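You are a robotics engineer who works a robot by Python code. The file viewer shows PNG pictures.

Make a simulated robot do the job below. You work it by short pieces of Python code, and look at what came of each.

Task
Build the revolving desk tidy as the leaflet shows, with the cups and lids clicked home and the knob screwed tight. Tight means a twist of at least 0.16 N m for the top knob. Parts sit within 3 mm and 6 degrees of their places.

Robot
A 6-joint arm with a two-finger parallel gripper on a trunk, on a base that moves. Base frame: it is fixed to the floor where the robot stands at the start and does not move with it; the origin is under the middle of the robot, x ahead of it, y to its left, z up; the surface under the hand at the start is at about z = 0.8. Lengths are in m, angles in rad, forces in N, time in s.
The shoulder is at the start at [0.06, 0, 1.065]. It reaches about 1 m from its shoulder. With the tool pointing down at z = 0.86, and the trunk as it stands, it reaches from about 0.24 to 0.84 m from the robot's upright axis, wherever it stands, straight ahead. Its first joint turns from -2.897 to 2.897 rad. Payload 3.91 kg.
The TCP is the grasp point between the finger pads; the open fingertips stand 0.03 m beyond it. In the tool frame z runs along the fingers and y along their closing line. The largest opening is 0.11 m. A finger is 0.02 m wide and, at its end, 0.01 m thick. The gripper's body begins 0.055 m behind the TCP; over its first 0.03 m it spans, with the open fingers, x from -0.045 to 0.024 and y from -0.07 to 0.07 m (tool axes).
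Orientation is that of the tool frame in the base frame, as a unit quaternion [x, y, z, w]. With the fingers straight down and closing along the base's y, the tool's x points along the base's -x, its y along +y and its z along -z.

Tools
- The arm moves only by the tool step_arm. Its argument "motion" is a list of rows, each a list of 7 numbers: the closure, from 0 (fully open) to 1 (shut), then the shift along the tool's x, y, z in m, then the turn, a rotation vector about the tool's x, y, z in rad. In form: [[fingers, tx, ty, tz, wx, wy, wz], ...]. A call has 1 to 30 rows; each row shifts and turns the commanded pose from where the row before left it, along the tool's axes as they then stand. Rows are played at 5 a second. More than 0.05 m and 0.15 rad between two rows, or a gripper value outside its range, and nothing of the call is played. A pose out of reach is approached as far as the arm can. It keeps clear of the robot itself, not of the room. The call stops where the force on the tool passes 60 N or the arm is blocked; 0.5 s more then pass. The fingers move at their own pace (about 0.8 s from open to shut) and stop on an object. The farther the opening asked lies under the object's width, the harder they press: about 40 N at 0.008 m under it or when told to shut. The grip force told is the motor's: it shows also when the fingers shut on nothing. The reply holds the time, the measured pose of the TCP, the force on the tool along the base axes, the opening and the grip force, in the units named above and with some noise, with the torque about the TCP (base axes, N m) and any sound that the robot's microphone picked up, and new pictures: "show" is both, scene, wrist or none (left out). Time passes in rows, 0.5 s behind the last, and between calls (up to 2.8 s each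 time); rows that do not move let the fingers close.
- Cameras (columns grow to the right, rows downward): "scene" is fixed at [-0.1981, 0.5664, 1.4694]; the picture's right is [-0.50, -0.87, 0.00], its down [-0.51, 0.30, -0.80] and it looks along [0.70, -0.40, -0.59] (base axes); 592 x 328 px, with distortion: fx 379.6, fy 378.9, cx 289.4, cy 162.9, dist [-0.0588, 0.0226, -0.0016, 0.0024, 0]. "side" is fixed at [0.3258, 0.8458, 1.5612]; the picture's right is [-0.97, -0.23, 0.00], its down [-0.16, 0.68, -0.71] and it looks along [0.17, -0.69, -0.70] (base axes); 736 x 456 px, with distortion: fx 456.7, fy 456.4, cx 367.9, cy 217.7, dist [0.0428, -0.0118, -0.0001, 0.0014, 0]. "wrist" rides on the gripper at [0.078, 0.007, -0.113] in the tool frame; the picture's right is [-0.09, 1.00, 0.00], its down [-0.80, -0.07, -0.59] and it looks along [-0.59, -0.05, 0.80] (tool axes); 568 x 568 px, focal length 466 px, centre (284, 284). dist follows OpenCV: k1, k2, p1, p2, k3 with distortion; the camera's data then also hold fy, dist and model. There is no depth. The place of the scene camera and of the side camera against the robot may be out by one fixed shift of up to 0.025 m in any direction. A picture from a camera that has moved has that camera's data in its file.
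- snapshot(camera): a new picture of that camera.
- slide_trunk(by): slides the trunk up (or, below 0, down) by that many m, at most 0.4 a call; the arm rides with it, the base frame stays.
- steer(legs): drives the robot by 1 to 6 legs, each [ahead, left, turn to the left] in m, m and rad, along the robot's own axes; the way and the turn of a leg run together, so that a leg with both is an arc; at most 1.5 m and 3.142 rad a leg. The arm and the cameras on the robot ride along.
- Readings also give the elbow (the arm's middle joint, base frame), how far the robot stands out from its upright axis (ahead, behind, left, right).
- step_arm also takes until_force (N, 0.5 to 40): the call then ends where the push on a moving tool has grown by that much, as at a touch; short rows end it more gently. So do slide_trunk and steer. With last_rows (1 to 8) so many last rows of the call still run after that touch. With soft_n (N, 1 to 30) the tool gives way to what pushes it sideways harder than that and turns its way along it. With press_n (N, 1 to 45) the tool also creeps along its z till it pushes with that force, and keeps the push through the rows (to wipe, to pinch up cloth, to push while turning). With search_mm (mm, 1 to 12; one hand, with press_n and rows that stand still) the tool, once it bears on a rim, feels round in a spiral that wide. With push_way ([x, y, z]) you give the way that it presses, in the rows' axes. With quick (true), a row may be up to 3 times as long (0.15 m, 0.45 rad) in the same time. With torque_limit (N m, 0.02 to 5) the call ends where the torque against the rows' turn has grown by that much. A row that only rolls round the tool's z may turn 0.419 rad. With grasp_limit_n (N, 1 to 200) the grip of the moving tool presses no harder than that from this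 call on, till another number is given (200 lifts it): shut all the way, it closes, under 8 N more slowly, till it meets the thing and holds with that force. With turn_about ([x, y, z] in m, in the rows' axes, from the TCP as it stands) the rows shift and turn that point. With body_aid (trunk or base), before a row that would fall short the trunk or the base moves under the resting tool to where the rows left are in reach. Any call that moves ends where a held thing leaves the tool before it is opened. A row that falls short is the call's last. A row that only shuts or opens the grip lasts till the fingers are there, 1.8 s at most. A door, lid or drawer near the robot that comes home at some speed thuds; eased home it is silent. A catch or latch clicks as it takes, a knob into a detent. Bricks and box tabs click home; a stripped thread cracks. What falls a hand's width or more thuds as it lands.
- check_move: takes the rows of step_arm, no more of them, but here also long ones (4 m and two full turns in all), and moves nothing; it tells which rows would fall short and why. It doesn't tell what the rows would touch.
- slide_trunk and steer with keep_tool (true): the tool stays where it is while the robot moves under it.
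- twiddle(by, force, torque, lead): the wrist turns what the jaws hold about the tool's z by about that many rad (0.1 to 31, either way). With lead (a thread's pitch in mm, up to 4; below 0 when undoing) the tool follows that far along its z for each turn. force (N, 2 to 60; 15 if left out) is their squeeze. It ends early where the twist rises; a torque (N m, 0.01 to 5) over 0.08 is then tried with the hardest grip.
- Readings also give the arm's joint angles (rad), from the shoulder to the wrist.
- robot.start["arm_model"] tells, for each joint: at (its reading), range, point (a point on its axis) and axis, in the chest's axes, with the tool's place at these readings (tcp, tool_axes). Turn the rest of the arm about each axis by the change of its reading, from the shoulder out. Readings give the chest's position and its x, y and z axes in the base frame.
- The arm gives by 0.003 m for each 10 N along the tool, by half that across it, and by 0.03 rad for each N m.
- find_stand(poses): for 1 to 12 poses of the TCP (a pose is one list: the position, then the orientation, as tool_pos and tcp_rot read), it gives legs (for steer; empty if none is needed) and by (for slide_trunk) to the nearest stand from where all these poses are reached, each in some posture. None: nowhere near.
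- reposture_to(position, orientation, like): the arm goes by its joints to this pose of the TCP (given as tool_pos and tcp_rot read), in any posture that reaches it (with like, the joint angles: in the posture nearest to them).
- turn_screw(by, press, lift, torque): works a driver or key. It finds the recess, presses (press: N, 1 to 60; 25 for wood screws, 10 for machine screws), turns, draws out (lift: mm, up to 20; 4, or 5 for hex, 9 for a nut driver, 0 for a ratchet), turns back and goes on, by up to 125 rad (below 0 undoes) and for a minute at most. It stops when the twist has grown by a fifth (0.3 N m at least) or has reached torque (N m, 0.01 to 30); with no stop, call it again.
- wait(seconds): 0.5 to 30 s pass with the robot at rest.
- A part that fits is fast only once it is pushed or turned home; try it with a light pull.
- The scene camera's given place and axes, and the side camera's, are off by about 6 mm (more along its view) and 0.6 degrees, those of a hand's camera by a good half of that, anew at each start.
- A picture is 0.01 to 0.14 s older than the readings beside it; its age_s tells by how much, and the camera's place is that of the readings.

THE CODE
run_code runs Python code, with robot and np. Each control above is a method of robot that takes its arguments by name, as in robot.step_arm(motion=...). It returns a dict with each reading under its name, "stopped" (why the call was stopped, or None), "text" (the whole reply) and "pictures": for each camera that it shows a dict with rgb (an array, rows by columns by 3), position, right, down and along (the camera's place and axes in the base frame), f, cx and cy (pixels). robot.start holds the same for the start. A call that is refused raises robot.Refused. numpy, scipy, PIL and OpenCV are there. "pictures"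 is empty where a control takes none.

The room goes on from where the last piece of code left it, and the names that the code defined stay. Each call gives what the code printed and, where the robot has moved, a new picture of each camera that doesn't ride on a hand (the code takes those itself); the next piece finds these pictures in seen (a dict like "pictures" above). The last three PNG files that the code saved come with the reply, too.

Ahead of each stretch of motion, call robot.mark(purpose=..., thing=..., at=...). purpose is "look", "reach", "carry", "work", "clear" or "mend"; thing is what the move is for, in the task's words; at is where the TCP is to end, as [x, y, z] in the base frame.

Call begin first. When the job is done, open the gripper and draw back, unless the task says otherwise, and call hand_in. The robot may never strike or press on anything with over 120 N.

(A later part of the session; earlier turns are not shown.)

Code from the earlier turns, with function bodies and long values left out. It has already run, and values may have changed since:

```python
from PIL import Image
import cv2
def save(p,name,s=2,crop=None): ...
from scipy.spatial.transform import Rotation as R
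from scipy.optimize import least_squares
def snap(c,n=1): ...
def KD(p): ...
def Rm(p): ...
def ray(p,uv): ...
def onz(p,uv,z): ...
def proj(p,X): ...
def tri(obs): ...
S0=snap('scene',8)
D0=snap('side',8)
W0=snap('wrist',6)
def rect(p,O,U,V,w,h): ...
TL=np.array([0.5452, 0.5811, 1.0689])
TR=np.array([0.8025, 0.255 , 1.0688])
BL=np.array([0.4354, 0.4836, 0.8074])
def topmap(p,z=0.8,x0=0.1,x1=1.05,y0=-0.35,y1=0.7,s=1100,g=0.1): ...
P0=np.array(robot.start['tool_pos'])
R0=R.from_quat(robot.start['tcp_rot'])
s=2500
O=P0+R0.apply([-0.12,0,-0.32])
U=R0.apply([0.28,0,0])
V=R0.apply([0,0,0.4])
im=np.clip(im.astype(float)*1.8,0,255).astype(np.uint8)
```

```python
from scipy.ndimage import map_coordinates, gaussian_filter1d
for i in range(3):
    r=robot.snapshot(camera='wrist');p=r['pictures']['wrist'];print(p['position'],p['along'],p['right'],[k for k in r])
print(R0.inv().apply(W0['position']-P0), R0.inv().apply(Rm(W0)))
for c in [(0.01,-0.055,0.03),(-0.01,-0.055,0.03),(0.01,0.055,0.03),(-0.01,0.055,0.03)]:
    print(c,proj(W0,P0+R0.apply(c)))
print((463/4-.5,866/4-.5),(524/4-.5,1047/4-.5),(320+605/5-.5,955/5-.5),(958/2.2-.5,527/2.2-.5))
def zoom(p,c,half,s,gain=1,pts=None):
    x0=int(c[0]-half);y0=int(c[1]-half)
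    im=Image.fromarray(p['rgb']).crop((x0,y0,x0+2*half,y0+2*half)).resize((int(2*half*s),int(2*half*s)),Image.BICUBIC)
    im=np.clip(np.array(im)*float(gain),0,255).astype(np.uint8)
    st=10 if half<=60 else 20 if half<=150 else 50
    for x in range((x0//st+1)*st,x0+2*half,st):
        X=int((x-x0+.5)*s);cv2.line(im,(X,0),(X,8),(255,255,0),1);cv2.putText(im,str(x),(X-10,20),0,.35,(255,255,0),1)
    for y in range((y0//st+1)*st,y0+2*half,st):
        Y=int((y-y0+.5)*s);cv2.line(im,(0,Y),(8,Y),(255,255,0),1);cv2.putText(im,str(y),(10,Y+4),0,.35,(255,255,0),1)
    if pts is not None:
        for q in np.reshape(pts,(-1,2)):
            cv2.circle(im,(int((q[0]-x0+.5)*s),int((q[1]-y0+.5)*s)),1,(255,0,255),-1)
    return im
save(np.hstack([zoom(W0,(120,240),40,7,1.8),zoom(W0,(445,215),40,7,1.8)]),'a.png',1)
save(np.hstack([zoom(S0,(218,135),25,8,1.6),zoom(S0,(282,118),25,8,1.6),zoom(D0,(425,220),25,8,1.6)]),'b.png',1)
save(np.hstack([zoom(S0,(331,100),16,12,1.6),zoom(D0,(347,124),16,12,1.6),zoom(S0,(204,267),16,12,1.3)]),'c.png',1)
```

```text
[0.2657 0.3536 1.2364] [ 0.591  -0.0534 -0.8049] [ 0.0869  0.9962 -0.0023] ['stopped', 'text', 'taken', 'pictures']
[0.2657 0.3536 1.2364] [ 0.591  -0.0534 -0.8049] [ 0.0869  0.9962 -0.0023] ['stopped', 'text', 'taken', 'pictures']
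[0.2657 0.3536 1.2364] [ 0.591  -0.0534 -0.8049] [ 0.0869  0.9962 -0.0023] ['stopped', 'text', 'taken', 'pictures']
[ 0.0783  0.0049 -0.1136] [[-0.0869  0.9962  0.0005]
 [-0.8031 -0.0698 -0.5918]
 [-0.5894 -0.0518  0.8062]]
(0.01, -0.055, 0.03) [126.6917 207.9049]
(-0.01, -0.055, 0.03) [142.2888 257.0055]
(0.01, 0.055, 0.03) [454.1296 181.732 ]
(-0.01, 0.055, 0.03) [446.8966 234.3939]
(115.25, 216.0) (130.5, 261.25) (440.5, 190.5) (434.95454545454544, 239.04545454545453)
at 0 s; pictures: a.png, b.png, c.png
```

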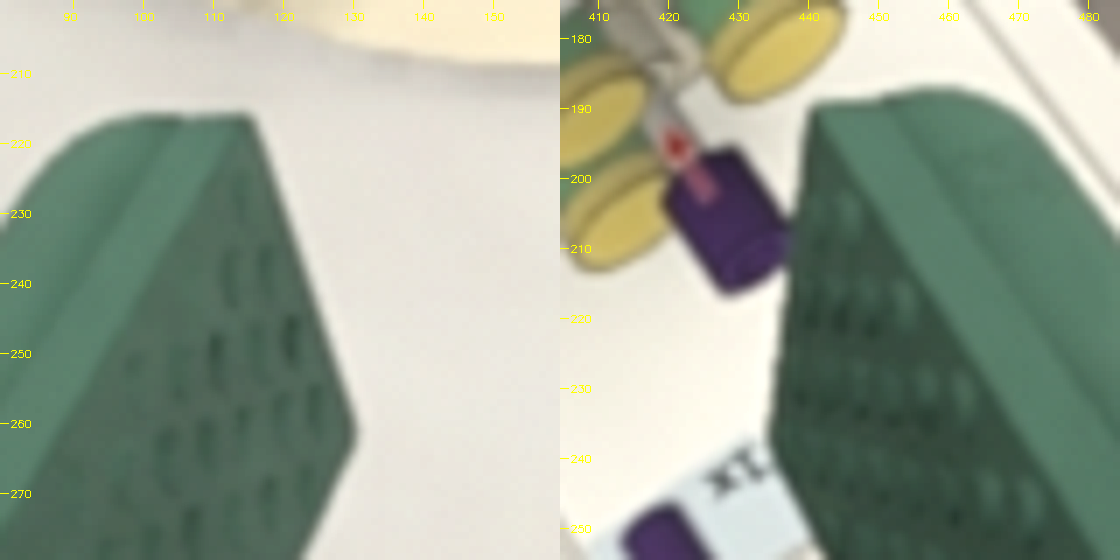

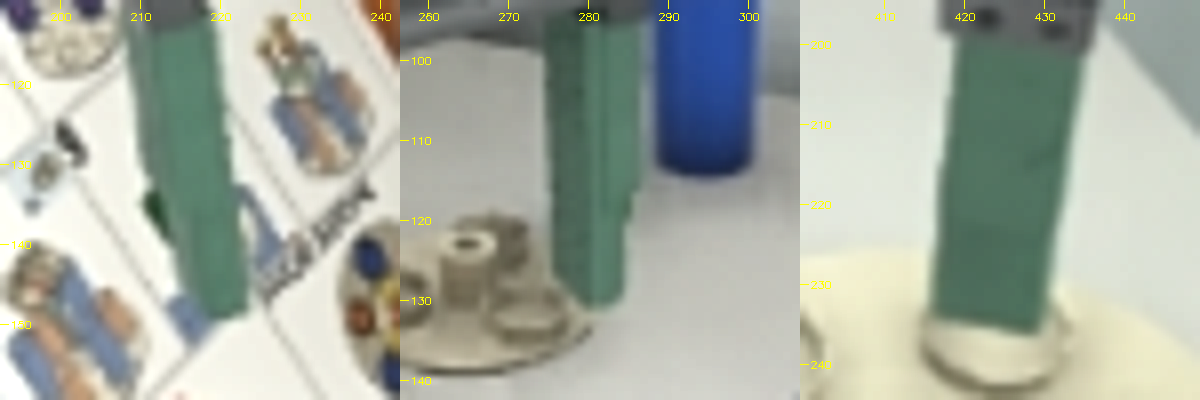

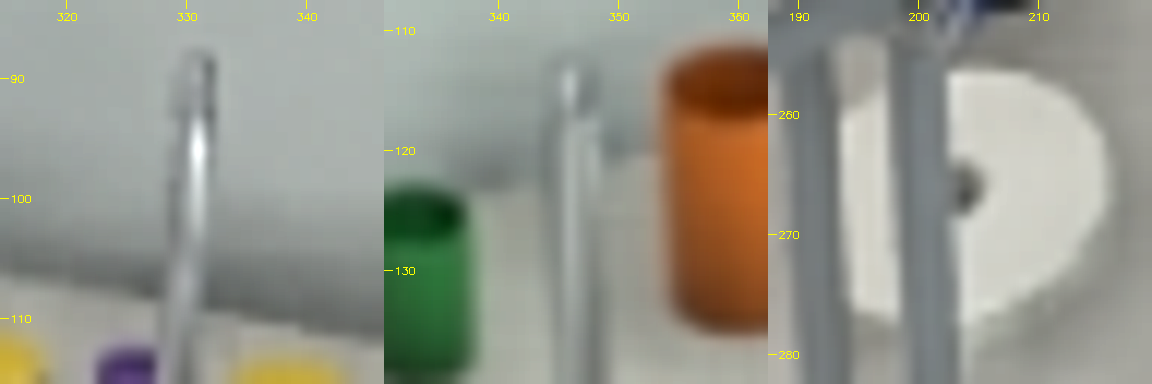

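```python
CAL={'wrist':np.zeros(6),'scene':np.zeros(6),'side':np.zeros(6)}
S0['cam']='scene';D0['cam']='side';W0['cam']='wrist'
_snap=snap
def snap(c,n=1):
    p=_snap(c,n);p['cam']=c;return p
def cor(p,cal=None):
    c=(cal or CAL)[p['cam']];q=dict(p);M=Rm(p)
    u,_,vt=np.linalg.svd(M);M=u@vt
    q['position']=np.array(p['position'])+c[:3]@M
    M2=R.from_rotvec(c[3:6]).as_matrix()@M
    q['right'],q['down'],q['along']=M2
    return q
CT=np.array([0.078,0.007,-0.113]);CR=R0.inv().apply(Rm(W0))
def toolpose(p):
    M=Rm(p).T@CR;u,_,vt=np.linalg.svd(M);Rt=R.from_matrix(u@vt)
    return np.array(p['position'])-Rt.apply(CT),Rt
print(toolpose(W0)[0])
k=lambda a:np.array(a)/2.2-.5
PTS={'teal':[(S0,(200+310/6-.5,70+681/6-.5)),(D0,k((721,577))),(W0,(904/4-.5,1060/4-.5))],
'hub':[(S0,k((664,458))),(D0,k((913.5,552))),(W0,(511/4-.5,449/4-.5))],
'lid':[(S0,(90+865/6-.5,50+949/6-.5)),(D0,k((765,657))),(W0,(1175/4-.5,819/4-.5))],
'white':[(S0,(203.2,266)),(D0,k((885.5,823))),(W0,(320+586/5-.5,235/5-.5))],
'dark':[(S0,(90+686/6-.5,50+1074/6-.5)),(D0,k((830,741))),(W0,(320+461/5-.5,667/5-.5))],
'green':[(S0,(90+773/6-.5,50+997/6-.5)),(D0,k((792,694))),(W0,(320+143/5-.5,887/5-.5))],
'orange':[(S0,(90+398/6-.5,50+1148/6-.5)),(D0,k((772,857))),(W0,(320+1058/5-.5,733/5-.5))],
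'shub':[(S0,(264.8,123)),(D0,(170+424/5-.5,100+448/5-.5))],
'blue3':[(S0,(200+570/6-.5,70+117/6-.5)),(D0,(170+411/5-.5,100+159/5-.5))],
'or3':[(S0,(200+1100/6-.5,70+259/6-.5)),(D0,(170+952/5-.5,100+75/5-.5))],
'gr3':[(S0,(200+951/6-.5,70+257/6-.5)),(D0,(170+817/5-.5,100+129/5-.5))],
'blue1':[(S0,k((562,566))),(D0,k((1028,704)))],
'blue2':[(S0,k((682,590))),(D0,k((1128,643)))],
'post':[(S0,(330.8,88.3)),(D0,(346.3,113))]}
tp,tr=toolpose(W0)
FING=[((0.0092,-0.055,0.03),(115.2,215.8)),((-0.0092,-0.055,0.03),(130.8,261.5)),((0.0092,0.055,0.03),(440.2,189.6)),((-0.0092,0.055,0.03),(434.3,238.3))]
def res(x):
    cal={'wrist':x[:6],'scene':x[6:12],'side':x[12:18]};o=[]
    for n,ob in PTS.items():
        ob2=[(cor(p,cal),np.array(uv)) for p,uv in ob];X,_=tri(ob2)
        for p,uv in ob2:o+=list((proj(p,X)-uv)/0.4)
    w=cor(W0,cal)
    for c,uv in FING:o+=list((proj(w,tp+tr.apply(c))-uv)/1.0)
    o+=list((proj(cor(D0,cal),tp+tr.apply([0,0.063,0.029]))-(422.8,235.3))/1.2)
    o+=list((proj(cor(S0,cal),tp+tr.apply([0.009,-0.055,0.03]))-(280.5,131))/1.2)
    o+=list((proj(cor(S0,cal),tp+tr.apply([0.009,0.055,0.03]))-(223.6,148.3))/1.2)
    o+=list(x[:3]/0.003)+list(x[3:6]/0.005)
    for j in (6,12):o+=list(x[j:j+3]/0.014)+list(x[j+3:j+6]/0.009)
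    return np.array(o)
sol=least_squares(res,np.zeros(18),x_scale=0.01);print(sol.cost,sol.x.reshape(3,6))
CAL={'wrist':sol.x[:6],'scene':sol.x[6:12],'side':sol.x[12:18]}
XY={}
for n,ob in PTS.items():
    XY[n],e=tri([(cor(p),np.array(uv)) for p,uv in ob]);print(n,XY[n],e)
```

```text
[0.3439 0.3464 1.1236]
10.89395345659963 [[ 0.0016 -0.0019 -0.001   0.0013 -0.0028 -0.0015]
 [-0.0118  0.0021  0.0092  0.0027 -0.0053 -0.0024]
 [ 0.0029  0.0078 -0.0104  0.0019 -0.0052  0.0048]]
teal [0.544  0.2667 0.812 ] [array([-0.1, -0.1]), array([0.1, 0.1]), array([-0.4,  0. ])]
hub [0.3663 0.2179 0.8432] [array([ 0.2, -0.1]), array([-0.1, -0. ]), array([ 0.5, -0.1])]
lid [0.4781 0.3464 0.8119] [array([-0.1,  0.1]), array([ 0.1, -0. ]), array([-0.1,  0.3])]
white [0.3452 0.475  0.8109] [array([-0.1,  0.2]), array([-0.2, -0.4]), array([ 0.2, -0.4])]
dark [0.3969 0.4466 0.8642] [array([-0., -0.]), array([0.1, 0.1]), array([-0.2,  0.1])]
green [0.4399 0.3983 0.8425] [array([ 0.1, -0. ]), array([0.1, 0.1]), array([0.1, 0.3])]
orange [0.4174 0.5461 0.8605] [array([ 0.1, -0.3]), array([0.1, 0.5]), array([-0.1, -0.2])]
shub [0.7768 0.1046 0.8316] [array([ 0., -0.]), array([0. , 0.1])]
blue3 [ 0.8364 -0.0425  0.8921] [array([-0. ,  0.1]), array([-0. , -0.1])]
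or3 [ 0.5981 -0.2348  0.8615] [array([ 0., -0.]), array([-0.,  0.])]
gr3 [ 0.6646 -0.1882  0.8442] [array([ 0.1, -0.2]), array([0. , 0.2])]
blue1 [0.2521 0.3935 0.8905] [array([-0.1,  0.1]), array([-0. , -0.2])]
blue2 [0.1779 0.3176 0.8923] [array([ 0.1, -0.1]), array([0. , 0.2])]
post [0.568  0.0055 1.016 ] [array([-0.1,  0.3]), array([ 0. , -0.4])]
at 0 s; pictures: none, as the robot has not moved
```

```python
def cpts(c,r,a): return np.array(c)+r*np.c_[np.cos(a),np.sin(a),0*a]
def edges(p,c,r,mode='e',arc=(0,360),w=2.5,n=60,thr=2.0):
    """edge points of a level circle; arc in degrees measured from the direction towards the camera"""
    q=cor(p) if 'cam' in p else p
    a0=np.arctan2(*(q['position']-c)[[1,0]])
    a=a0+np.radians(np.linspace(arc[0],arc[1],n,endpoint=False))
    uv=proj(q,cpts(c,r,a));t=proj(q,cpts(c,r,a+1e-3))-uv;t/=np.linalg.norm(t,axis=1)[:,None]
    nn=np.c_[t[:,1],-t[:,0]];o=proj(q,cpts(c,r*1.01,a))-uv;nn*=np.sign((nn*o).sum(1))[:,None]
    s=np.arange(-w-1.5,w+1.51,0.1);im=p['rgb'].astype(float);H,W=im.shape[:2]
    prof=0
    for dt in(-0.7,0,0.7):
        xy=uv[:,None]+nn[:,None]*s[None,:,None]+t[:,None]*dt
        prof=prof+cv2.remap(im.astype(np.float32),xy[...,0].astype(np.float32),xy[...,1].astype(np.float32),cv2.INTER_CUBIC)/3
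    g=gaussian_filter1d(prof,5,axis=1,order=1)*10
    sc={'e':lambda:np.linalg.norm(g,axis=2)/1.7,'+':lambda:g.mean(2),'-':lambda:-g.mean(2),'r':lambda:-gaussian_filter1d(prof,8,axis=1,order=2,truncate=6).mean(2)*100}[mode]() if isinstance(mode,str) else g@np.array(mode,float)
    sc=sc[:,15:-15];s=s[15:-15];i=sc.argmax(1);m=sc.max(1)
    ok=(i>0)&(i<len(s)-1)&(m>thr)&(uv[:,0]>3)&(uv[:,0]<W-4)&(uv[:,1]>3)&(uv[:,1]<H-4)
    return (uv+nn*s[i][:,None])[ok]
def cres(q,e,c,r):
    X=onz(q,e,c[2]);d=X-c;a=np.arctan2(d[:,1],d[:,0])
    uv=proj(q,cpts(c,r,a));t=proj(q,cpts(c,r,a+1e-3))-uv;t/=np.linalg.norm(t,axis=1)[:,None]
    return (e-uv)[:,0]*t[:,1]-(e-uv)[:,1]*t[:,0]
def fitc(views,c,r,free='xyzr',ws=(3,1.5,1.5),ret=False):
    x=np.r_[c,r].astype(float);idx=['xyzr'.index(f) for f in free]
    for w in ws:
        E=[(v[0],edges(v[0],x[:3],x[3],*v[1:],w=w)) for v in views];E=[(p,e) for p,e in E if len(e)>3]
        Q=[cor(p) if 'cam' in p else p for p,e in E]
        def f(y):
            z=x.copy();z[idx]=y
            return np.concatenate([cres(q,e,z[:3],z[3]) for q,(p,e) in zip(Q,E)])
        s=least_squares(f,x[idx],loss='cauchy',f_scale=0.4,x_scale=1e-3,diff_step=None);x[idx]=s.x
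    fitc.E=E
    return x,round(float(np.median(abs(s.fun))),2),len(s.fun)
for n,r0,m in [('white',.028,'-'),('white',.006,'+'),('teal',.017,'e'),('teal',.006,'e'),('hub',.012,'-'),('hub',.006,'+'),('lid',.018,'-'),('dark',.012,'e'),('dark',.006,'+'),('green',.0145,'r'),('orange',.019,'r')]:
    print(n,fitc([(W0,m)],XY[n],r0,'xyr'))
print('tray',fitc([(W0,'e'),(S0,'e'),(D0,'e')],[.3663,.2179,.808],.107))
print('base',fitc([(S0,'+',(100,260)),(D0,'+',(100,260))],[.568,.0055,.815],.075))
print('base low',fitc([(S0,'+',(-80,80)),(D0,'+',(-80,80)),(W0,'+',(-5,35))],[.568,.0055,.803],.075))
for uv,r0 in [((892/4,428/4),.026),((742/4,698/4),.021),((424/4,686/4),.026),((194/4,392/4),.021),((693/4,75/4),.021),((308/4,50/4),.026)]:
    x=fitc([(W0,'r'),(S0,'r'),(D0,'r')],onz(cor(W0),uv,.816),r0,ws=(3,1.5,1.));d=x[0][:2]-XY['hub'][:2];print(x,np.hypot(*d),np.degrees(np.arctan2(d[1],d[0])))
for n,r0 in [('dark',.012),('green',.015),('orange',.02),('teal',.017),('lid',.018)]:
    print(n,'bottom',fitc([(W0,'e',(-70,70)),(D0,'e',(-70,70))],np.r_[XY[n][:2],.803],r0,'zr'))
for n in ['blue1','blue2','blue3']:
    print(n,'bottom',fitc([(S0,'e',(-70,70)),(D0,'e',(-70,70))],np.r_[XY[n][:2],.803],.025,'zr'),fitc([(S0,'+',(100,260)),(D0,'+',(100,260))],XY[n],.025,'zr'))
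```

```text
white (array([0.3452, 0.4747, 0.8109, 0.0276]), 0.11, 60)
white (array([0.3455, 0.4749, 0.8109, 0.0058]), 0.09, 60)
teal (array([0.544 , 0.2671, 0.812 , 0.0177]), 0.05, 53)
teal (array([0.5447, 0.2669, 0.812 , 0.0057]), 0.01, 60)
hub (array([0.3665, 0.2177, 0.8432, 0.0116]), 0.11, 60)
hub (array([0.3668, 0.2173, 0.8432, 0.0057]), 0.09, 60)
lid (array([0.4782, 0.3464, 0.8119, 0.0172]), 0.22, 45)
dark (array([0.3968, 0.4464, 0.8642, 0.0116]), 0.1, 55)
dark (array([0.3971, 0.4466, 0.8642, 0.0056]), 0.1, 60)
green (array([0.4408, 0.3982, 0.8425, 0.0144]), 0.27, 55)
orange (array([0.418 , 0.5467, 0.8605, 0.0181]), 0.19, 59)
tray (array([0.3664, 0.2169, 0.8071, 0.1067]), 0.21, 145)
base (array([0.5685, 0.0035, 0.814 , 0.0727]), 0.1, 118)
base low (array([0.569 , 0.0028, 0.8047, 0.0736]), 0.11, 139)
(array([0.3768, 0.2919, 0.8174, 0.0258]), 0.2, 170) 0.07474103642890494 81.97348839339507
(array([0.4355, 0.2459, 0.8183, 0.0209]), 0.1, 171) 0.07461728615338171 22.041878775600438
(array([0.425 , 0.1718, 0.8187, 0.0258]), 0.2, 174) 0.0745792728262054 -38.143828409314764
(array([0.3561, 0.1431, 0.8174, 0.0209]), 0.1, 142) 0.0754689118167661 -97.80684875917092
(array([0.3072, 0.2638, 0.8173, 0.021 ]), 0.2, 150) 0.07489304848927678 142.18695991767416
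(array([0.2964, 0.1896, 0.818 , 0.0261]), 0.29, 146) 0.07540448193777058 -158.01260846722542
dark bottom (array([0.3969, 0.4466, 0.8009, 0.011 ]), 0.12, 120)
green bottom (array([0.4399, 0.3983, 0.8022, 0.0136]), 0.11, 115)
orange bottom (array([0.4174, 0.5461, 0.8032, 0.0187]), 0.2, 116)
teal bottom (array([0.544 , 0.2667, 0.8027, 0.0167]), 0.39, 120)
lid bottom (array([0.4781, 0.3464, 0.8265, 0.0271]), 0.5, 73)
blue1 bottom (array([0.2521, 0.3935, 0.8011, 0.0227]), 0.2, 117) (array([0.2521, 0.3935, 0.8903, 0.0231]), 0.13, 120)
blue2 bottom (array([0.1779, 0.3176, 0.8032, 0.0231]), 0.2, 119) (array([0.1779, 0.3176, 0.8909, 0.0228]), 0.29, 120)
blue3 bottom (array([ 0.8364, -0.0425,  0.8033,  0.0218]), 0.1, 100) (array([ 0.8364, -0.0425,  0.8922,  0.0217]), 0.1, 120)
at 0 s; pictures: none, as the robot has not moved
```

```python
def boxes(gap):
    g=gap/2
    return {'fL':((-.0095,.0095),(-g-.010,-g),(0.0,.03)),'fR':((-.0095,.0095),(g,g+.010),(0.0,.03)),
    'fL2':((-.0105,.0105),(-g-.014,-g),(-.04,0.0)),'fR2':((-.0105,.0105),(g,g+.014),(-.04,0.0)),
    'cL':((-.012,.012),(-g-.015,-g),(-.055,-.04)),'cR':((-.012,.012),(g,g+.015),(-.055,-.04)),
    'rail':((-.024,.024),(-.068,.068),(-.075,-.055)),'body':((-.024,.024),(-.055,.055),(-.115,-.075)),
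    'box':((-.045,-.024),(-.025,.025),(-.115,-.072)),'cam':((.066,.104),(-.012,.026),(-.145,-.104)),
    'wrist':((-.04,.04),(-.04,.04),(-.25,-.115))}
def drawbox(im,p,tp,tr,b,x0,y0,s):
    C=np.array([[x,y,z] for x in b[0] for y in b[1] for z in b[2]]);uv=(proj(p,tp+tr.apply(C))-(x0,y0)+.5)*s
    for i in range(8):
        for j in(1,2,4):
            if not i&j:cv2.line(im,tuple(int(v) for v in uv[i]),tuple(int(v) for v in uv[i+j]),(255,0,255),1)
for p,c,nm in[(S0,(250,78),'a.png'),(D0,(450,150),'b.png')]:
    h=78 if nm=='a.png' else 95
    im=zoom(p,c,h,6,2.0)
    for b in boxes(.11).values():drawbox(im,cor(p),tp,tr,b,c[0]-h,c[1]-h,6)
    save(im,nm,1)
LP={}
for nm,a,b in [('TL',(90+47/6-.5,50+522/6-.5),k((535,716))),('TR',(90+711/6-.5,50+71/6-.5),(170+85/5-.5,100+231/5-.5)),('lamp',k((428,541)),k((1100,752)))]:
    LP[nm],e=tri([(cor(S0),a),(cor(D0),b)]);print(nm,LP[nm],e)
LP['BL'],e=tri([(cor(W0),(320+635/5-.5,680/5-.5)),(cor(D0),k((781,822)))]);print(LP['BL'],e)
LP['BR'],e=tri([(cor(W0),k((374,780))),(cor(S0),(200+368/6-.5,70+477/6-.5))]);print(LP['BR'],e)
```

```text
TL [0.5411 0.5881 1.065 ] [array([-0.,  0.]), array([-0. , -0.1])]
TR [0.7993 0.2615 1.0647] [array([-0. ,  0.1]), array([-0. , -0.2])]
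lamp [0.2203 0.5049 1.0179] [array([-0.1,  0.1]), array([-0. , -0.2])]
[0.4241 0.4929 0.8067] [array([-0.5,  1.7]), array([0.7, 0.5])]
[0.6667 0.1762 0.8188] [array([-0.7, -0.2]), array([-0.3, -0. ])]
at 0 s; pictures: a.png, b.png
```

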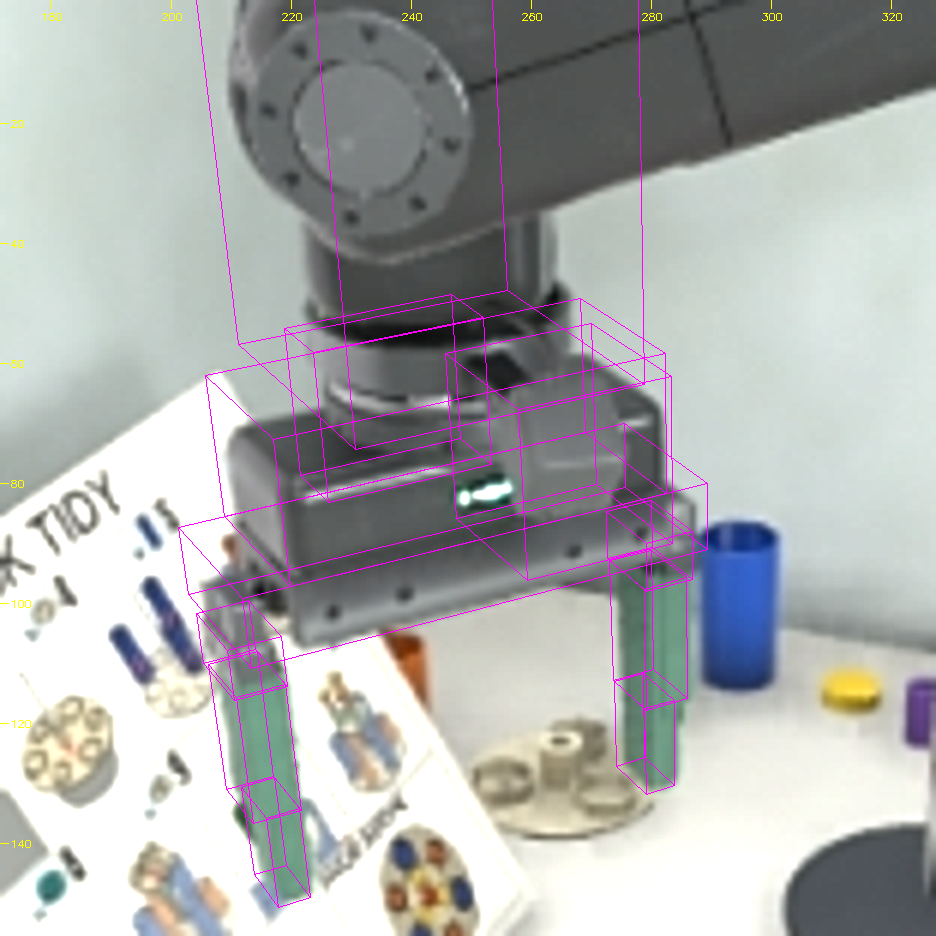

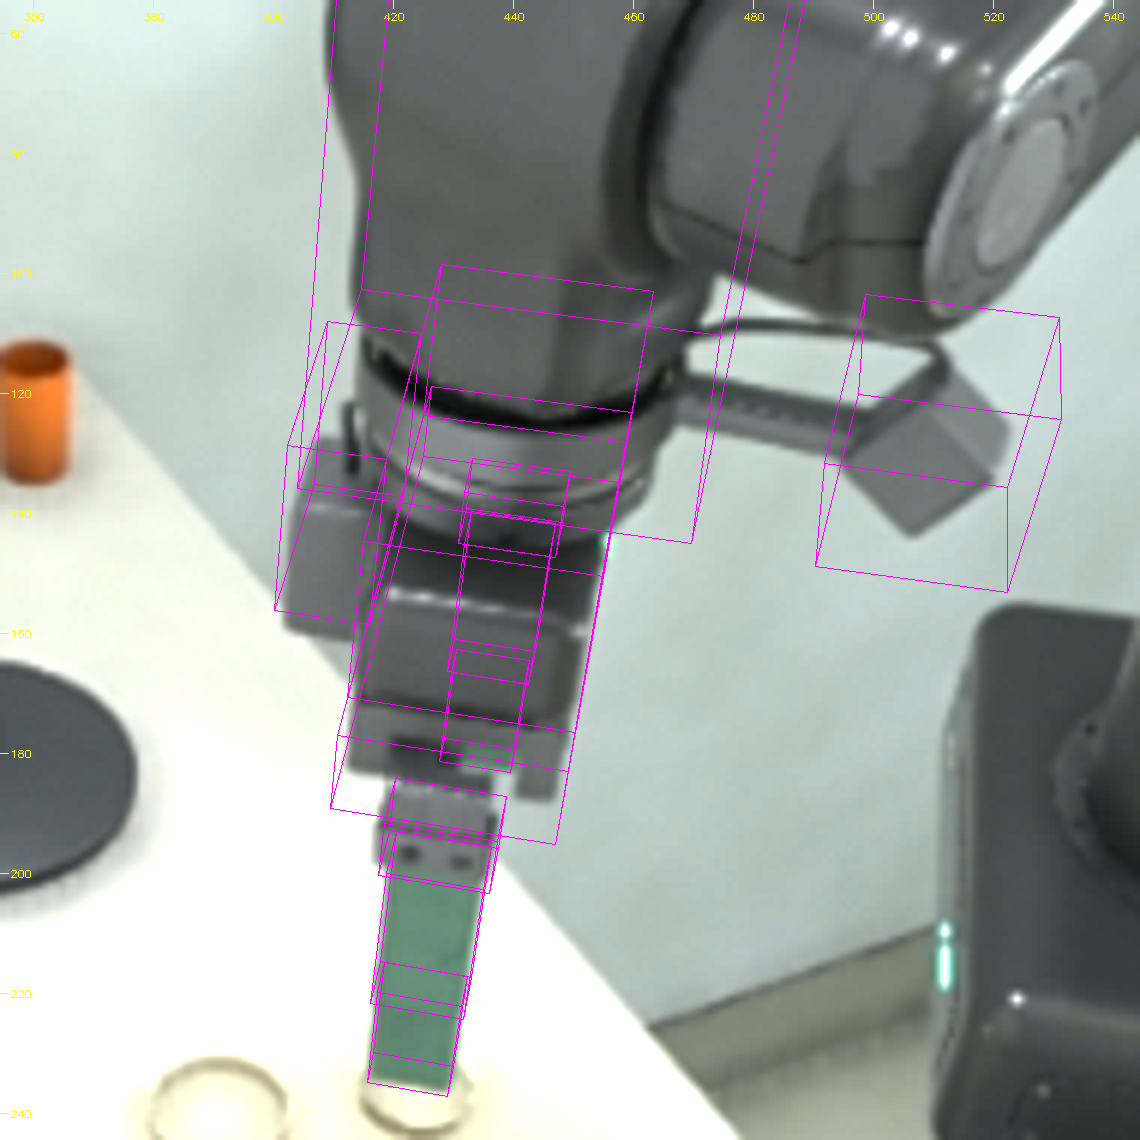

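```python
from scipy.spatial.transform import Slerp
from scipy.interpolate import PchipInterpolator
AM=robot.start['arm_model'];CH=np.array([0,0.0005,1.0644])
def ori(psi,th=0):
    a,t=np.radians([psi,th]);z=np.array([np.cos(a)*np.sin(t),np.sin(a)*np.sin(t),-np.cos(t)]);y=np.array([-np.sin(a),np.cos(a),0])
    return R.from_matrix(np.c_[np.cross(y,z),y,z])
def fk(q):
    Rr=np.eye(3);t=np.zeros(3);P=[];A=[]
    for i in range(7):
        a=np.array(AM['axis'][i]);p=np.array(AM['point'][i]);P.append(Rr@p+t+CH);A.append(Rr@a)
        Ri=R.from_rotvec(a*(q[i]-AM['at'][i])).as_matrix();t=t+Rr@(p-Ri@p);Rr=Rr@Ri
    return Rr@AM['tcp']+t+CH,R.from_matrix(Rr@np.array(AM['tool_axes']).T),np.array(P),np.array(A)
JI=[0,1,3,4,5,6];LO=np.array(AM['range'])[JI,0];HI=np.array(AM['range'])[JI,1]
def ik(p,r,q0):
    def f(x):
        q=np.zeros(7);q[JI]=x;a,b,_,_=fk(q);return np.r_[a-p,0.3*(b*r.inv()).as_rotvec()]
    s=least_squares(f,np.clip(np.array(q0)[JI],LO+1e-4,HI-1e-4),bounds=(LO,HI),xtol=1e-6,max_nfev=40);q=np.zeros(7);q[JI]=s.x
    return q,np.linalg.norm(s.fun)
def boxes(gap):
    g=gap/2
    return {'fL':((-.0095,.0095),(-g-.010,-g),(0.0,.03)),'fR':((-.0095,.0095),(g,g+.010),(0.0,.03)),
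    'fL2':((-.0105,.0105),(-g-.014,-g),(-.04,0.0)),'fR2':((-.0105,.0105),(g,g+.014),(-.04,0.0)),
    'cL':((-.012,.012),(-g-.015,-g),(-.055,-.04)),'cR':((-.012,.012),(g,g+.015),(-.055,-.04)),
    'rail':((-.024,.024),(-.06,.06),(-.075,-.055)),'body':((-.024,.024),(-.055,.055),(-.105,-.075)),
    'box':((-.045,-.024),(-.028,.028),(-.115,-.066)),'cam':((.068,.104),(-.008,.022),(-.145,-.105)),'brk':((.03,.07),(-.008,.022),(-.145,-.12)),
    'wrist':((-.036,.036),(-.036,.036),(-.24,-.105))}
def handpts(gap):
    P=[];N=[]
    for n,b in boxes(gap).items():
        g=np.meshgrid(*[np.linspace(a,c,max(2,int((c-a)/.005)+1)) for a,c in b],indexing='ij');m=np.ones(g[0].shape,bool);m[1:-1,1:-1,1:-1]=False
        x=np.stack([v[m] for v in g],1);P.append(x);N+=[n]*len(x)
    return np.vstack(P),np.array(N)
TZ=0.802
OB={'white':[.3452,.4748,.028,TZ,.811],'dark':[.3969,.4466,.012,TZ,.864],'green1':[.4403,.3983,.015,TZ,.8425],'or1':[.4176,.5463,.019,TZ,.8605],'lid1':[.4781,.3464,.0175,TZ,.812],'teal':[.5443,.267,.018,TZ,.812],
'tray':[.3665,.2175,.107,TZ,.818],'hub':[.3665,.2175,.012,TZ,.843],'blue1':[.2521,.3935,.0235,TZ,.891],'blue2':[.1779,.3176,.0235,TZ,.891],'blue3':[.8364,-.0425,.0235,TZ,.891],
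'base':[.5685,.004,.074,TZ,.814],'post':[.5685,.004,.005,TZ,1.017],'stray':[.7768,.1046,.056,TZ,.818],'shub':[.7768,.1046,.012,TZ,.832],'or3':[.5981,-.2348,.019,TZ,.861],'green3':[.6646,-.1882,.015,TZ,.843],'lamp':[.22,.515,.03,.7,1.035]}
LU=LP['TR']-LP['TL'];LW=np.linalg.norm(LU);LU/=LW;LV=LP['BL']-LP['TL'];LV-=LU*(LV@LU);LH=np.linalg.norm(LV);LV/=LH;LN=np.cross(LU,LV)
def dists(X):
    o={}
    for n,(x,y,r,z0,z1) in OB.items():
        a=np.hypot(X[:,0]-x,X[:,1]-y)-r;b=np.maximum(X[:,2]-z1,z0-X[:,2])
        o[n]=np.where((a<0)&(b<0),np.maximum(a,b),np.hypot(np.maximum(a,0),np.maximum(b,0)))
    Y=X-LP['TL'];u=Y@LU;v=Y@LV
    o['leaflet']=np.sqrt((u-np.clip(u,0,LW))**2+(v-np.clip(v,0,LH))**2+(Y@LN)**2)-0.004
    o['table']=X[:,2]-TZ
    return o
def armpts(q):
    _,_,P,A=fk(q);W=P[5];s=np.linspace(0,1,8)[:,None]
    return np.vstack([W+s*(P[4]-W),W+A[5]*0.05+s*(P[4]-W-A[5]*.03),P[3]+s*(P[1]-P[3])])
def clear(p,r,gap,skip=(),q=None,n=3):
    H,N=handpts(gap);d=dists(p+r.apply(H));o=[(round(float(v.min()),4),k_,str(N[v.argmin()])) for k_,v in d.items() if k_ not in skip]
    if q is not None:o+=[(round(float(v.min()-.05),4),k_,'arm') for k_,v in dists(armpts(q)).items()]
    return sorted(o)[:n]
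Q=np.array(robot.start['joint angles'])
CORN=np.array([0.0095,0,0.03])
for psi in range(50,131,10):
    r=ori(psi,40);p=np.array([.3452,.4748,TZ+.001])-r.apply(CORN);q,e=ik(p,r,Q)
    print(psi,p,q.round(2),round(e,4),clear(p,r,.068,('white','table'),q))
print(robot.check_move(motion=[[0,0,0,0.05,0,0,0]])['text'])
```

```text
50 [0.3375 0.4656 0.8321] [-1.18  0.96  0.    1.67  0.89 -0.26 -0.63] 0.0 [(-0.0138, 'blue1', 'cam'), (0.0017, 'dark', 'fL'), (0.0199, 'blue2', 'cam')]
60 [0.3392 0.4644 0.8321] [-1.18  0.98  0.    1.76  0.28 -0.3  -0.17] 0.0 [(-0.0016, 'blue1', 'wrist'), (0.0001, 'dark', 'fL2'), (0.0329, 'blue2', 'cam')]
70 [0.3411 0.4635 0.8321] [-1.12  0.99  0.    1.83 -0.18 -0.38  0.09] 0.0 [(-0.003, 'blue1', 'body'), (-0.0017, 'dark', 'fL2'), (0.0331, 'tray', 'cam')]
80 [0.3431 0.463  0.8321] [-1.04  1.    0.    1.86 -0.55 -0.44  0.23] 0.0 [(-0.0042, 'dark', 'fL2'), (-0.0004, 'blue1', 'body'), (0.0277, 'tray', 'cam')]
90 [0.3452 0.4628 0.8321] [-0.95  1.01  0.    1.86 -0.9  -0.5   0.33] 0.0 [(-0.0083, 'dark', 'fL2'), (0.0097, 'blue1', 'rail'), (0.0271, 'green1', 'rail')]
100 [0.3473 0.463  0.8321] [-0.87  1.03  0.    1.83 -1.23 -0.55  0.43] 0.0 [(-0.0099, 'dark', 'fL2'), (0.0223, 'blue1', 'rail'), (0.0244, 'green1', 'rail')]
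110 [0.3493 0.4635 0.8321] [-0.8   1.04  0.    1.77 -1.55 -0.62  0.53] 0.0 [(-0.0094, 'dark', 'fL2'), (0.0277, 'tray', 'cam'), (0.0288, 'green1', 'rail')]
120 [0.3512 0.4644 0.8321] [-0.74  1.06  0.    1.69 -1.82 -0.7   0.61] 0.0 [(-0.0073, 'dark', 'cL'), (0.0289, 'tray', 'cam'), (0.0305, 'leaflet', 'fL2')]
130 [0.3529 0.4656 0.8321] [-0.71  1.09  0.    1.59 -2.05 -0.81  0.66] 0.0 [(-0.0018, 'dark', 'rail'), (0.0212, 'green1', 'cam'), (0.0296, 'leaflet', 'fL2')]
every row is in reach
at 0 s; pictures: scene, side
```

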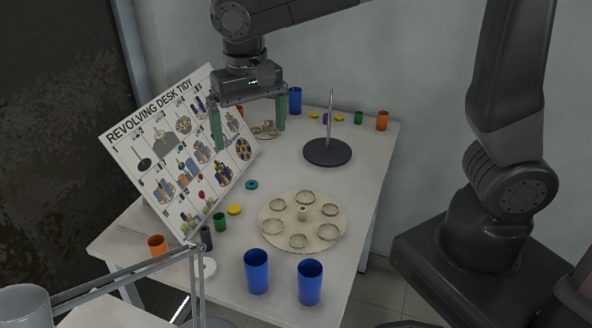

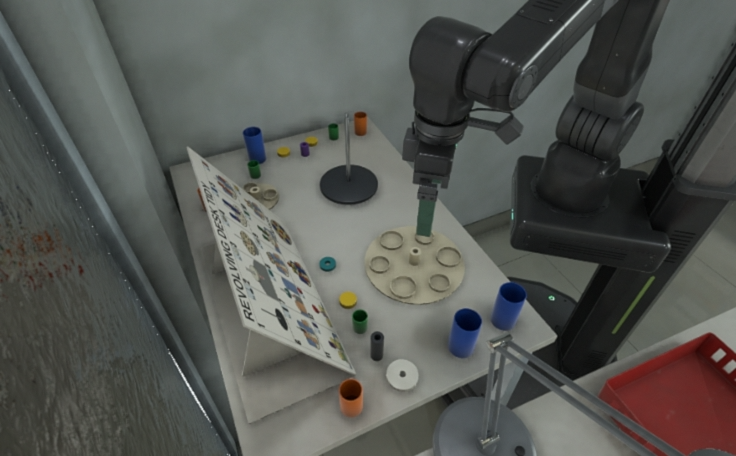

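```python
import functools
_hp=handpts
@functools.lru_cache(200)
def handpts_(g):
    P,N=_hp(g/1000);m=(N!='wrist')&(N!='cam');P=P[m];N=list(N[m])
    a,z=np.meshgrid(np.linspace(0,6.28,36),np.linspace(-.24,-.105,20));W=np.c_[.035*np.cos(a.ravel()),.035*np.sin(a.ravel()),z.ravel()]
    g_=np.stack([v.ravel() for v in np.meshgrid(np.linspace(-.015,.015,7),np.linspace(-.015,.015,7),np.linspace(-.03,0,7))],1);C=CT+g_@CR
    return np.vstack([P,W,C]),np.array(N+['wrist']*len(W)+['cam']*len(C))
def handpts(gap):return handpts_(int(round(gap*1000)))
def angs(r):
    M=r.as_matrix();psi=np.arctan2(-M[0,1],M[1,1]);h=np.array([np.cos(psi),np.sin(psi),0])
    return np.degrees(psi),np.degrees(np.arctan2(M[:,2]@h,-M[2,2])),np.degrees(np.arcsin(M[2,1]))
ST={'gap':0.11,'q':Q,'log':[]}
def here():
    return toolpose(robot.snapshot(camera='wrist')['pictures']['wrist'])
def W_(pt,psi,th,gap,ref=(0,0,0),blend=0.04):
    return np.r_[np.array(pt)-ori(psi,th).apply(np.array(ref,float)),psi,th,gap,blend]
def plan(wps,v=0.04,w=0.125,start=None,gap0=None,ease=(2.,3.)):
    p0,r0=start or here();ps,th,_=angs(r0);ps+=360*round((wps[0][3]-ps)/360)
    V=[np.r_[p0,ps,th,ST['gap'] if gap0 is None else gap0]]+[np.array(x[:6],float) for x in wps];D=[V[0]]
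    for i in range(1,len(V)):
        if i<len(V)-1 and wps[i-1][6]>0:
            b=wps[i-1][6];la=np.linalg.norm((V[i]-V[i-1])[:3]);lb=np.linalg.norm((V[i+1]-V[i])[:3])
            A=V[i]+(V[i-1]-V[i])*min(b/max(la,1e-6),.5 if i>1 else .9);B=V[i]+(V[i+1]-V[i])*min(b/max(lb,1e-6),.5 if i<len(V)-2 else .9)
            D+=list(np.linspace(D[-1],A,20)[1:]);D+=[(1-t)**2*A+2*t*(1-t)*V[i]+t*t*B for t in np.linspace(0,1,20)[1:]]
        else:D+=list(np.linspace(D[-1],V[i],20)[1:])
    D=np.array(D);d=np.diff(D,axis=0)
    c=((np.linalg.norm(d[:,:3],axis=1)/v)**4+(np.radians(np.hypot(d[:,3],d[:,4]))/w)**4)**.25+1e-9;s=np.r_[0,np.cumsum(c)]
    for n in range(1,200):
        t=np.arange(n)+.5;u=np.minimum(1,np.minimum((t+.2)/ease[0],(n-t+.1)/ease[1]))
        if u.sum()>=s[-1]:break
    ss=np.cumsum(u)/u.sum()*s[-1];X=np.stack([np.interp(ss,s,D[:,j]) for j in range(6)],1)
    e0=(ori(ps,th).inv()*r0).as_rotvec()
    poses=[(x[:3],ori(x[3],x[4])*R.from_rotvec(e0*(1-a/s[-1])),x[5]) for x,a in zip(X,ss)]
    rows=[];p,r=p0,r0
    for p1,r1,g in poses:
        rows.append([float(np.clip(1-g/.11,0,1)),*map(float,r.inv().apply(p1-p)),*map(float,(r.inv()*r1).as_rotvec())]);p,r=p1,r1
    return {'rows':rows,'poses':poses}
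def cylpts(r,z0,z1):
    a,z=np.meshgrid(np.linspace(0,6.283,max(24,int(r*1200))),np.linspace(z0,z1,max(2,int((z1-z0)/.008))));P=np.c_[r*np.cos(a.ravel()),r*np.sin(a.ravel()),z.ravel()]
    return np.vstack([P]+[P[:a.shape[1]]*[f,f,1] for f in np.arange(.01,r,.01)/r])
def check(pl,skip=(),held=None,q0=None,verbose=False):
    q=ST['q'] if q0 is None else q0;best={};dq=0;em=0;q6=9
    for i,(p,r,g) in enumerate(pl['poses']):
        q1,e=ik(p,r,q);dq=max(dq,abs(q1-q).max());q=q1;em=max(em,e);q6=min(q6,abs(q[5]))
        o=clear(p,r,g if held is None else held['gap'],skip,q,n=6)
        if held is not None:o+=[(round(float(v.min()),4),k_,'held') for k_,v in dists(p+r.apply(held['pts'])).items() if k_ not in skip and k_!='table']
        for d,a,b in o:
            key=(a,b=='held')
            if key not in best or d<best[key][0]:best[key]=(d,a,b,i)
        if verbose:print(i,p,q.round(2),sorted(o)[0])
    print('rows',len(pl['rows']),'ikerr %.4f maxdq %.2f min|q6| %.2f'%(em,dq,q6),'qend',q.round(2));print('  ',sorted(best.values())[:6]);pl['q']=q
    return min(best.values())[0],em,dq
def note(r,tgt=None):
    global CH
    ST['q']=np.array(r['joint angles']);CH=np.array(r['chest position']);p,rr=here();ST['log'].append((r['tool_pos'],r['tcp_rot'],p,rr.as_quat(),r['joint angles'],r['chest position']))
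    ex={k_:v for k_,v in r.items() if k_ not in robot.start and k_!='pictures'}
    print('t',r['clock'],'stop',r['stopped'],'pos',p,'read',r['tool_pos'],'ang',np.round(angs(rr),2),'F',r['ft_force'],'M',r['moment'],'gap',r['finger_gap'],'grip',r['gripper_force'],ex,'' if tgt is None else 'err mm %s'%np.round((p-tgt)*1e3,1))
    ST['last']=r;return r
def play(pl,**kw):
    rows=pl['rows'];n=int(np.ceil(len(rows)/30));m=int(np.ceil(len(rows)/n))
    for i in range(0,len(rows),m):
        r=robot.step_arm(motion=rows[i:i+m],**kw)
        if r['stopped']:break
    ST['gap']=pl['poses'][-1][2]
    return note(r,pl['poses'][-1][0])
def grip(gap,**kw):
    ST['gap']=gap;return note(robot.step_arm(motion=[[float(1-gap/.11),0,0,0,0,0,0]],**kw))
CH0=CH.copy();CH=CH0+[0,0,-.2]
for th in(35,37):
  for psi in range(55,76,5):
    r=ori(psi,th);p=np.array([.3452,.4748,TZ+.001])-r.apply(CORN+[0,-.001,0]);q,e=ik(p,r,Q)
    print(th,psi,q.round(2),round(e,4),clear(p,r,.063,('white','table'),q))
for th in(35,37):
  r=ori(0,th);print('post',clear(np.array([.5685,.004,.815])-r.apply(CORN),r,.055,('base','table')))
for nm,pt,pss in[('post top',[.5685,.004,1.04],(0,20,40)),('post low',[.5685,.004,.815],(0,20,40)),('hub',[.3665,.2175,.82],(0,35,70)),('hub up',[.3665,.2175,1.0],(0,35,70))]:
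  for psi in pss:
    r=ori(psi,36);q,e=ik(np.array(pt)-r.apply(CORN),r,Q*[1,1,1,1,1,1,0]);print(nm,psi,q.round(2),round(e,4))
CH=CH0
```

```text
35 55 [-1.18  0.53  0.    1.8  -0.55  0.25  0.72] 0.0 [(-0.0052, 'blue1', 'cam'), (0.0038, 'dark', 'fL2'), (0.0125, 'table', 'arm')]
35 60 [-1.17  0.53  0.    1.76 -0.29  0.26  0.39] 0.0 [(0.001, 'blue1', 'cam'), (0.0025, 'dark', 'fL2'), (0.0125, 'table', 'arm')]
35 65 [-1.15  0.52  0.    1.72 -0.04  0.29  0.05] 0.0 [(0.0023, 'dark', 'fL2'), (0.0085, 'blue1', 'body'), (0.0125, 'table', 'arm')]
35 70 [-1.13  0.52  0.    1.68  0.17  0.34 -0.24] 0.0 [(0.0017, 'dark', 'fL2'), (0.0047, 'blue1', 'body'), (0.0125, 'table', 'arm')]
35 75 [-1.09  0.52  0.    1.65  0.33  0.39 -0.48] 0.0 [(0.0007, 'dark', 'fL2'), (0.0028, 'blue1', 'body'), (0.0125, 'table', 'arm')]
37 55 [-1.16  0.53  0.    1.86 -0.8   0.17  0.95] 0.0 [(-0.0047, 'blue1', 'cam'), (0.0045, 'dark', 'fL2'), (0.0125, 'table', 'arm')]
37 60 [-1.17  0.53  0.    1.81 -0.41  0.18  0.51] 0.0 [(0.001, 'blue1', 'brk'), (0.0028, 'dark', 'fL2'), (0.0125, 'table', 'arm')]
37 65 [-1.15  0.52  0.    1.75 -0.05  0.23  0.07] 0.0 [(0.0023, 'dark', 'fL2'), (0.0041, 'blue1', 'body'), (0.0125, 'table', 'arm')]
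37 70 [-1.12  0.52  0.    1.7   0.21  0.29 -0.28] 0.0 [(0.0012, 'blue1', 'body'), (0.0017, 'dark', 'fL2'), (0.0125, 'table', 'arm')]
37 75 [-1.09  0.52  0.    1.66  0.39  0.36 -0.55] 0.0 [(-0.0007, 'blue1', 'body'), (0.0007, 'dark', 'fL2'), (0.0125, 'table', 'arm')]
post [(0.0057, 'post', 'box'), (0.1103, 'tray', 'cam'), (0.147, 'stray', 'fR')]
post [(0.0095, 'post', 'box'), (0.1064, 'tray', 'cam'), (0.1474, 'stray', 'fR')]
post top 0 [-0.18  0.15  0.    1.48 -0.14  0.9   0.24] 0.0
post top 20 [-0.06  0.17  0.    1.4   0.2   0.98 -0.35] 0.0
post top 40 [ 0.05  0.23  0.    1.29  0.45  1.17 -0.83] 0.0
post low 0 [-0.16  0.42  0.    1.93 -0.53  0.19  0.65] 0.0
post low 20 [-0.05  0.42  0.    1.75  0.45  0.41 -0.67] 0.0
post low 40 [ 0.07  0.47  0.    1.63  0.7   0.69 -1.24] 0.0
hub 0 [-0.99  0.24  0.    2.25 -1.11  0.58  1.93] 0.0
hub 35 [-0.69  0.16  0.    2.34 -1.33  0.05  1.39] 0.0
hub 70 [-0.52  0.19  0.    1.98  0.74  0.59 -1.24] 0.0
hub up 0 [-1.08 -0.05  0.    1.86 -0.62  1.1   1.31] 0.0
hub up 35 [-0.88 -0.15  0.    1.86 -0.22  0.83  0.37] 0.0
hub up 70 [-0.56 -0.08  0.    1.7   0.43  1.04 -0.78] 0.0
at 0 s; pictures: none, as the robot has not moved
```

```python
def mark(purpose,thing,at):robot.mark(purpose=purpose,thing=thing,at=[round(float(v),4) for v in at[:3]])
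def armpts(q):
    _,_,P,A=fk(q);W=P[5];K=W+A[5]*((P[4]-W)@A[5]);s=np.linspace(0,1,12)[:,None]
    return np.vstack([W,K+s*(P[4]-K),P[3]+.6*s*(P[1]-P[3])])
g=W_([.3452,.4748,TZ+.001],65,35,.063,CORN)
mark('reach','white disc',g)
r=note(robot.slide_trunk(by=-0.2));print(r['text'])
W1=snap('wrist',5);S1=snap('scene',5);D1=snap('side',5);print(S1['position'],D1['position'])
save(W1,'a.png',1.6)
pl=plan([W_([.3452-.004,.4748-.009,TZ+.072],65,35,.063,CORN)]);check(pl)
print(robot.check_move(motion=pl['rows'])['text'])
```

```text
t 2.8 stop None pos [0.3441 0.347  0.9238] read [0.3448, 0.3475, 0.9224] ang [-0.06  0.14 -0.19] F [0.4, -0.7, -1.0] M [-0.02, -0.03, 0.02] gap 0.11 grip 0.1 {} 
clock: 2.8
tool_pos: [0.3448, 0.3475, 0.9224]
tcp_rot: [0.0, 1.0, -0.001, 0.001]
ft_force: [0.4, -0.7, -1.0]
moment: [-0.02, -0.03, 0.02]
finger_gap: 0.11
gripper_force: 0.1
joint angles: [-1.03, 0.382, 0.0, 1.487, 0.0, 1.272, 1.03]
elbow: [0.1187, 0.098, 1.2832]
trunk travel left (down, up): [-0.28, 0.26]
robot x, y, heading: [-0.0011, 0.0016, -0.001]
stands out: [0.394, 0.28, 0.433, 0.28]
chest position: [0.0001, 0.0002, 0.8635]
chest axes: [[1.0, 0.0, -0.0002], [0.0, 1.0, -0.0011], [0.0002, 0.0011, 1.0]]
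[-0.1981  0.5664  1.4694] [0.3258 0.8458 1.5612]
rows 13 ikerr 0.0000 maxdq 0.14 min|q6| 0.48 qend [-1.15  0.39  0.    1.66 -0.02  0.48  0.03]
   [(0.0117, 'dark', 'fL', 12), (0.0421, 'lamp', 'rail', 12), (0.0482, 'blue1', 'rail', 12), (0.0577, 'green1', 'fL', 7), (0.0632, 'white', 'fR', 12), (0.0682, 'tray', 'fL', 4)]
every row is in reach
at 3 s; pictures: scene, side, a.png
```

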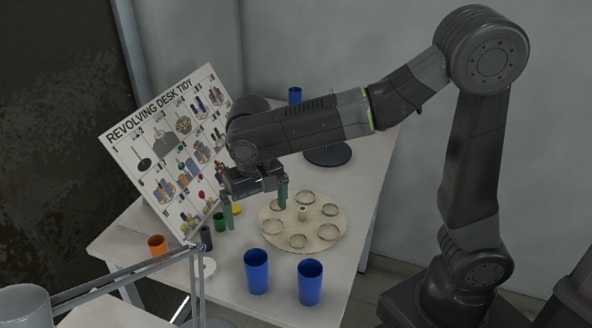

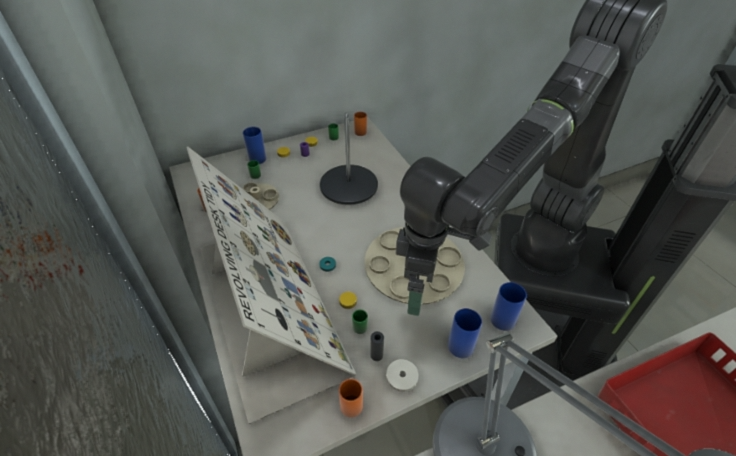

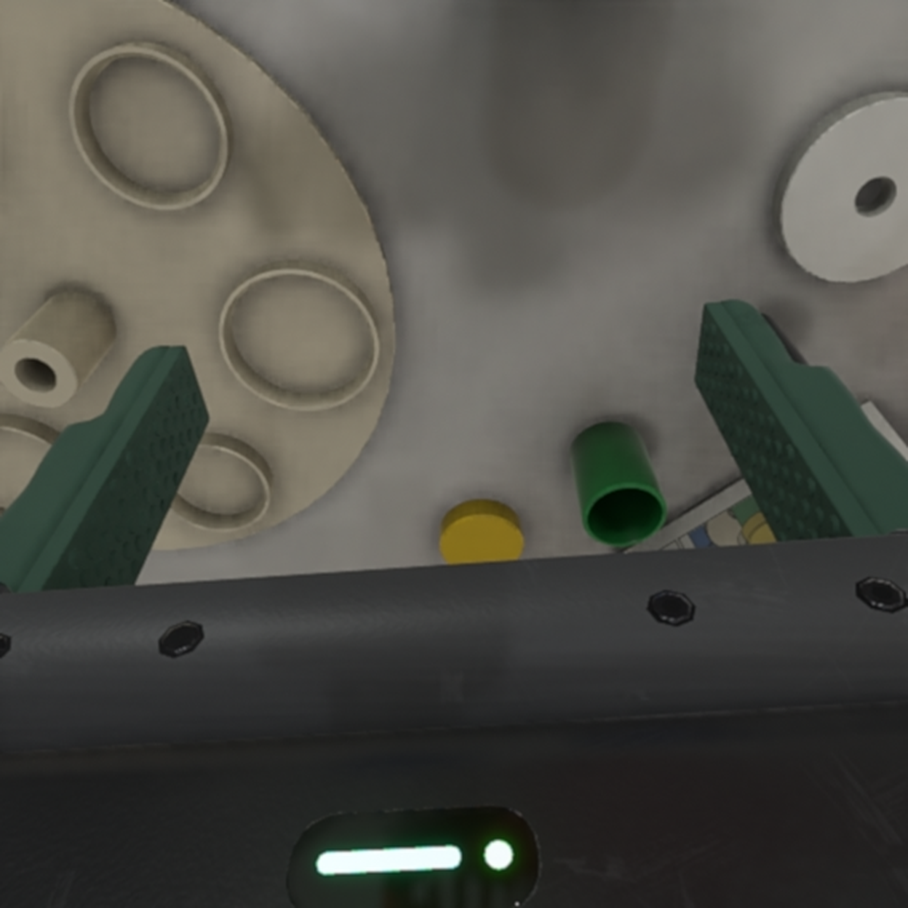

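```python
save(rect(cor(S1),LP['TL'],LU*LW,LV*LH,1260,900),'c.png',1)
r=play(pl)
W2=snap('wrist',5);S2=snap('scene',5);D2=snap('side',5)
a=np.linspace(0,6.28,40)
save(zoom(W2,(284,284),284,2,1.2,np.vstack([proj(cor(W2),cpts([*OB[n][:2],OB[n][4]],OB[n][2],a)) for n in('white','dark','or1')])),'a.png',1)
```

```text
t 6.2 stop None pos [0.3382 0.4544 0.9053] read [0.3381, 0.4563, 0.903] ang [65.01 35.23  0.21] F [0.5, 0.4, -0.2] M [0.0, -0.03, -0.01] gap 0.0628 grip 0.1 {"joints allow a turn about the tool's z of": [2.967, -2.967]} err mm [ 1.  -2.8  1.2]
at 6 s; pictures: scene, side, c.png, a.png
```

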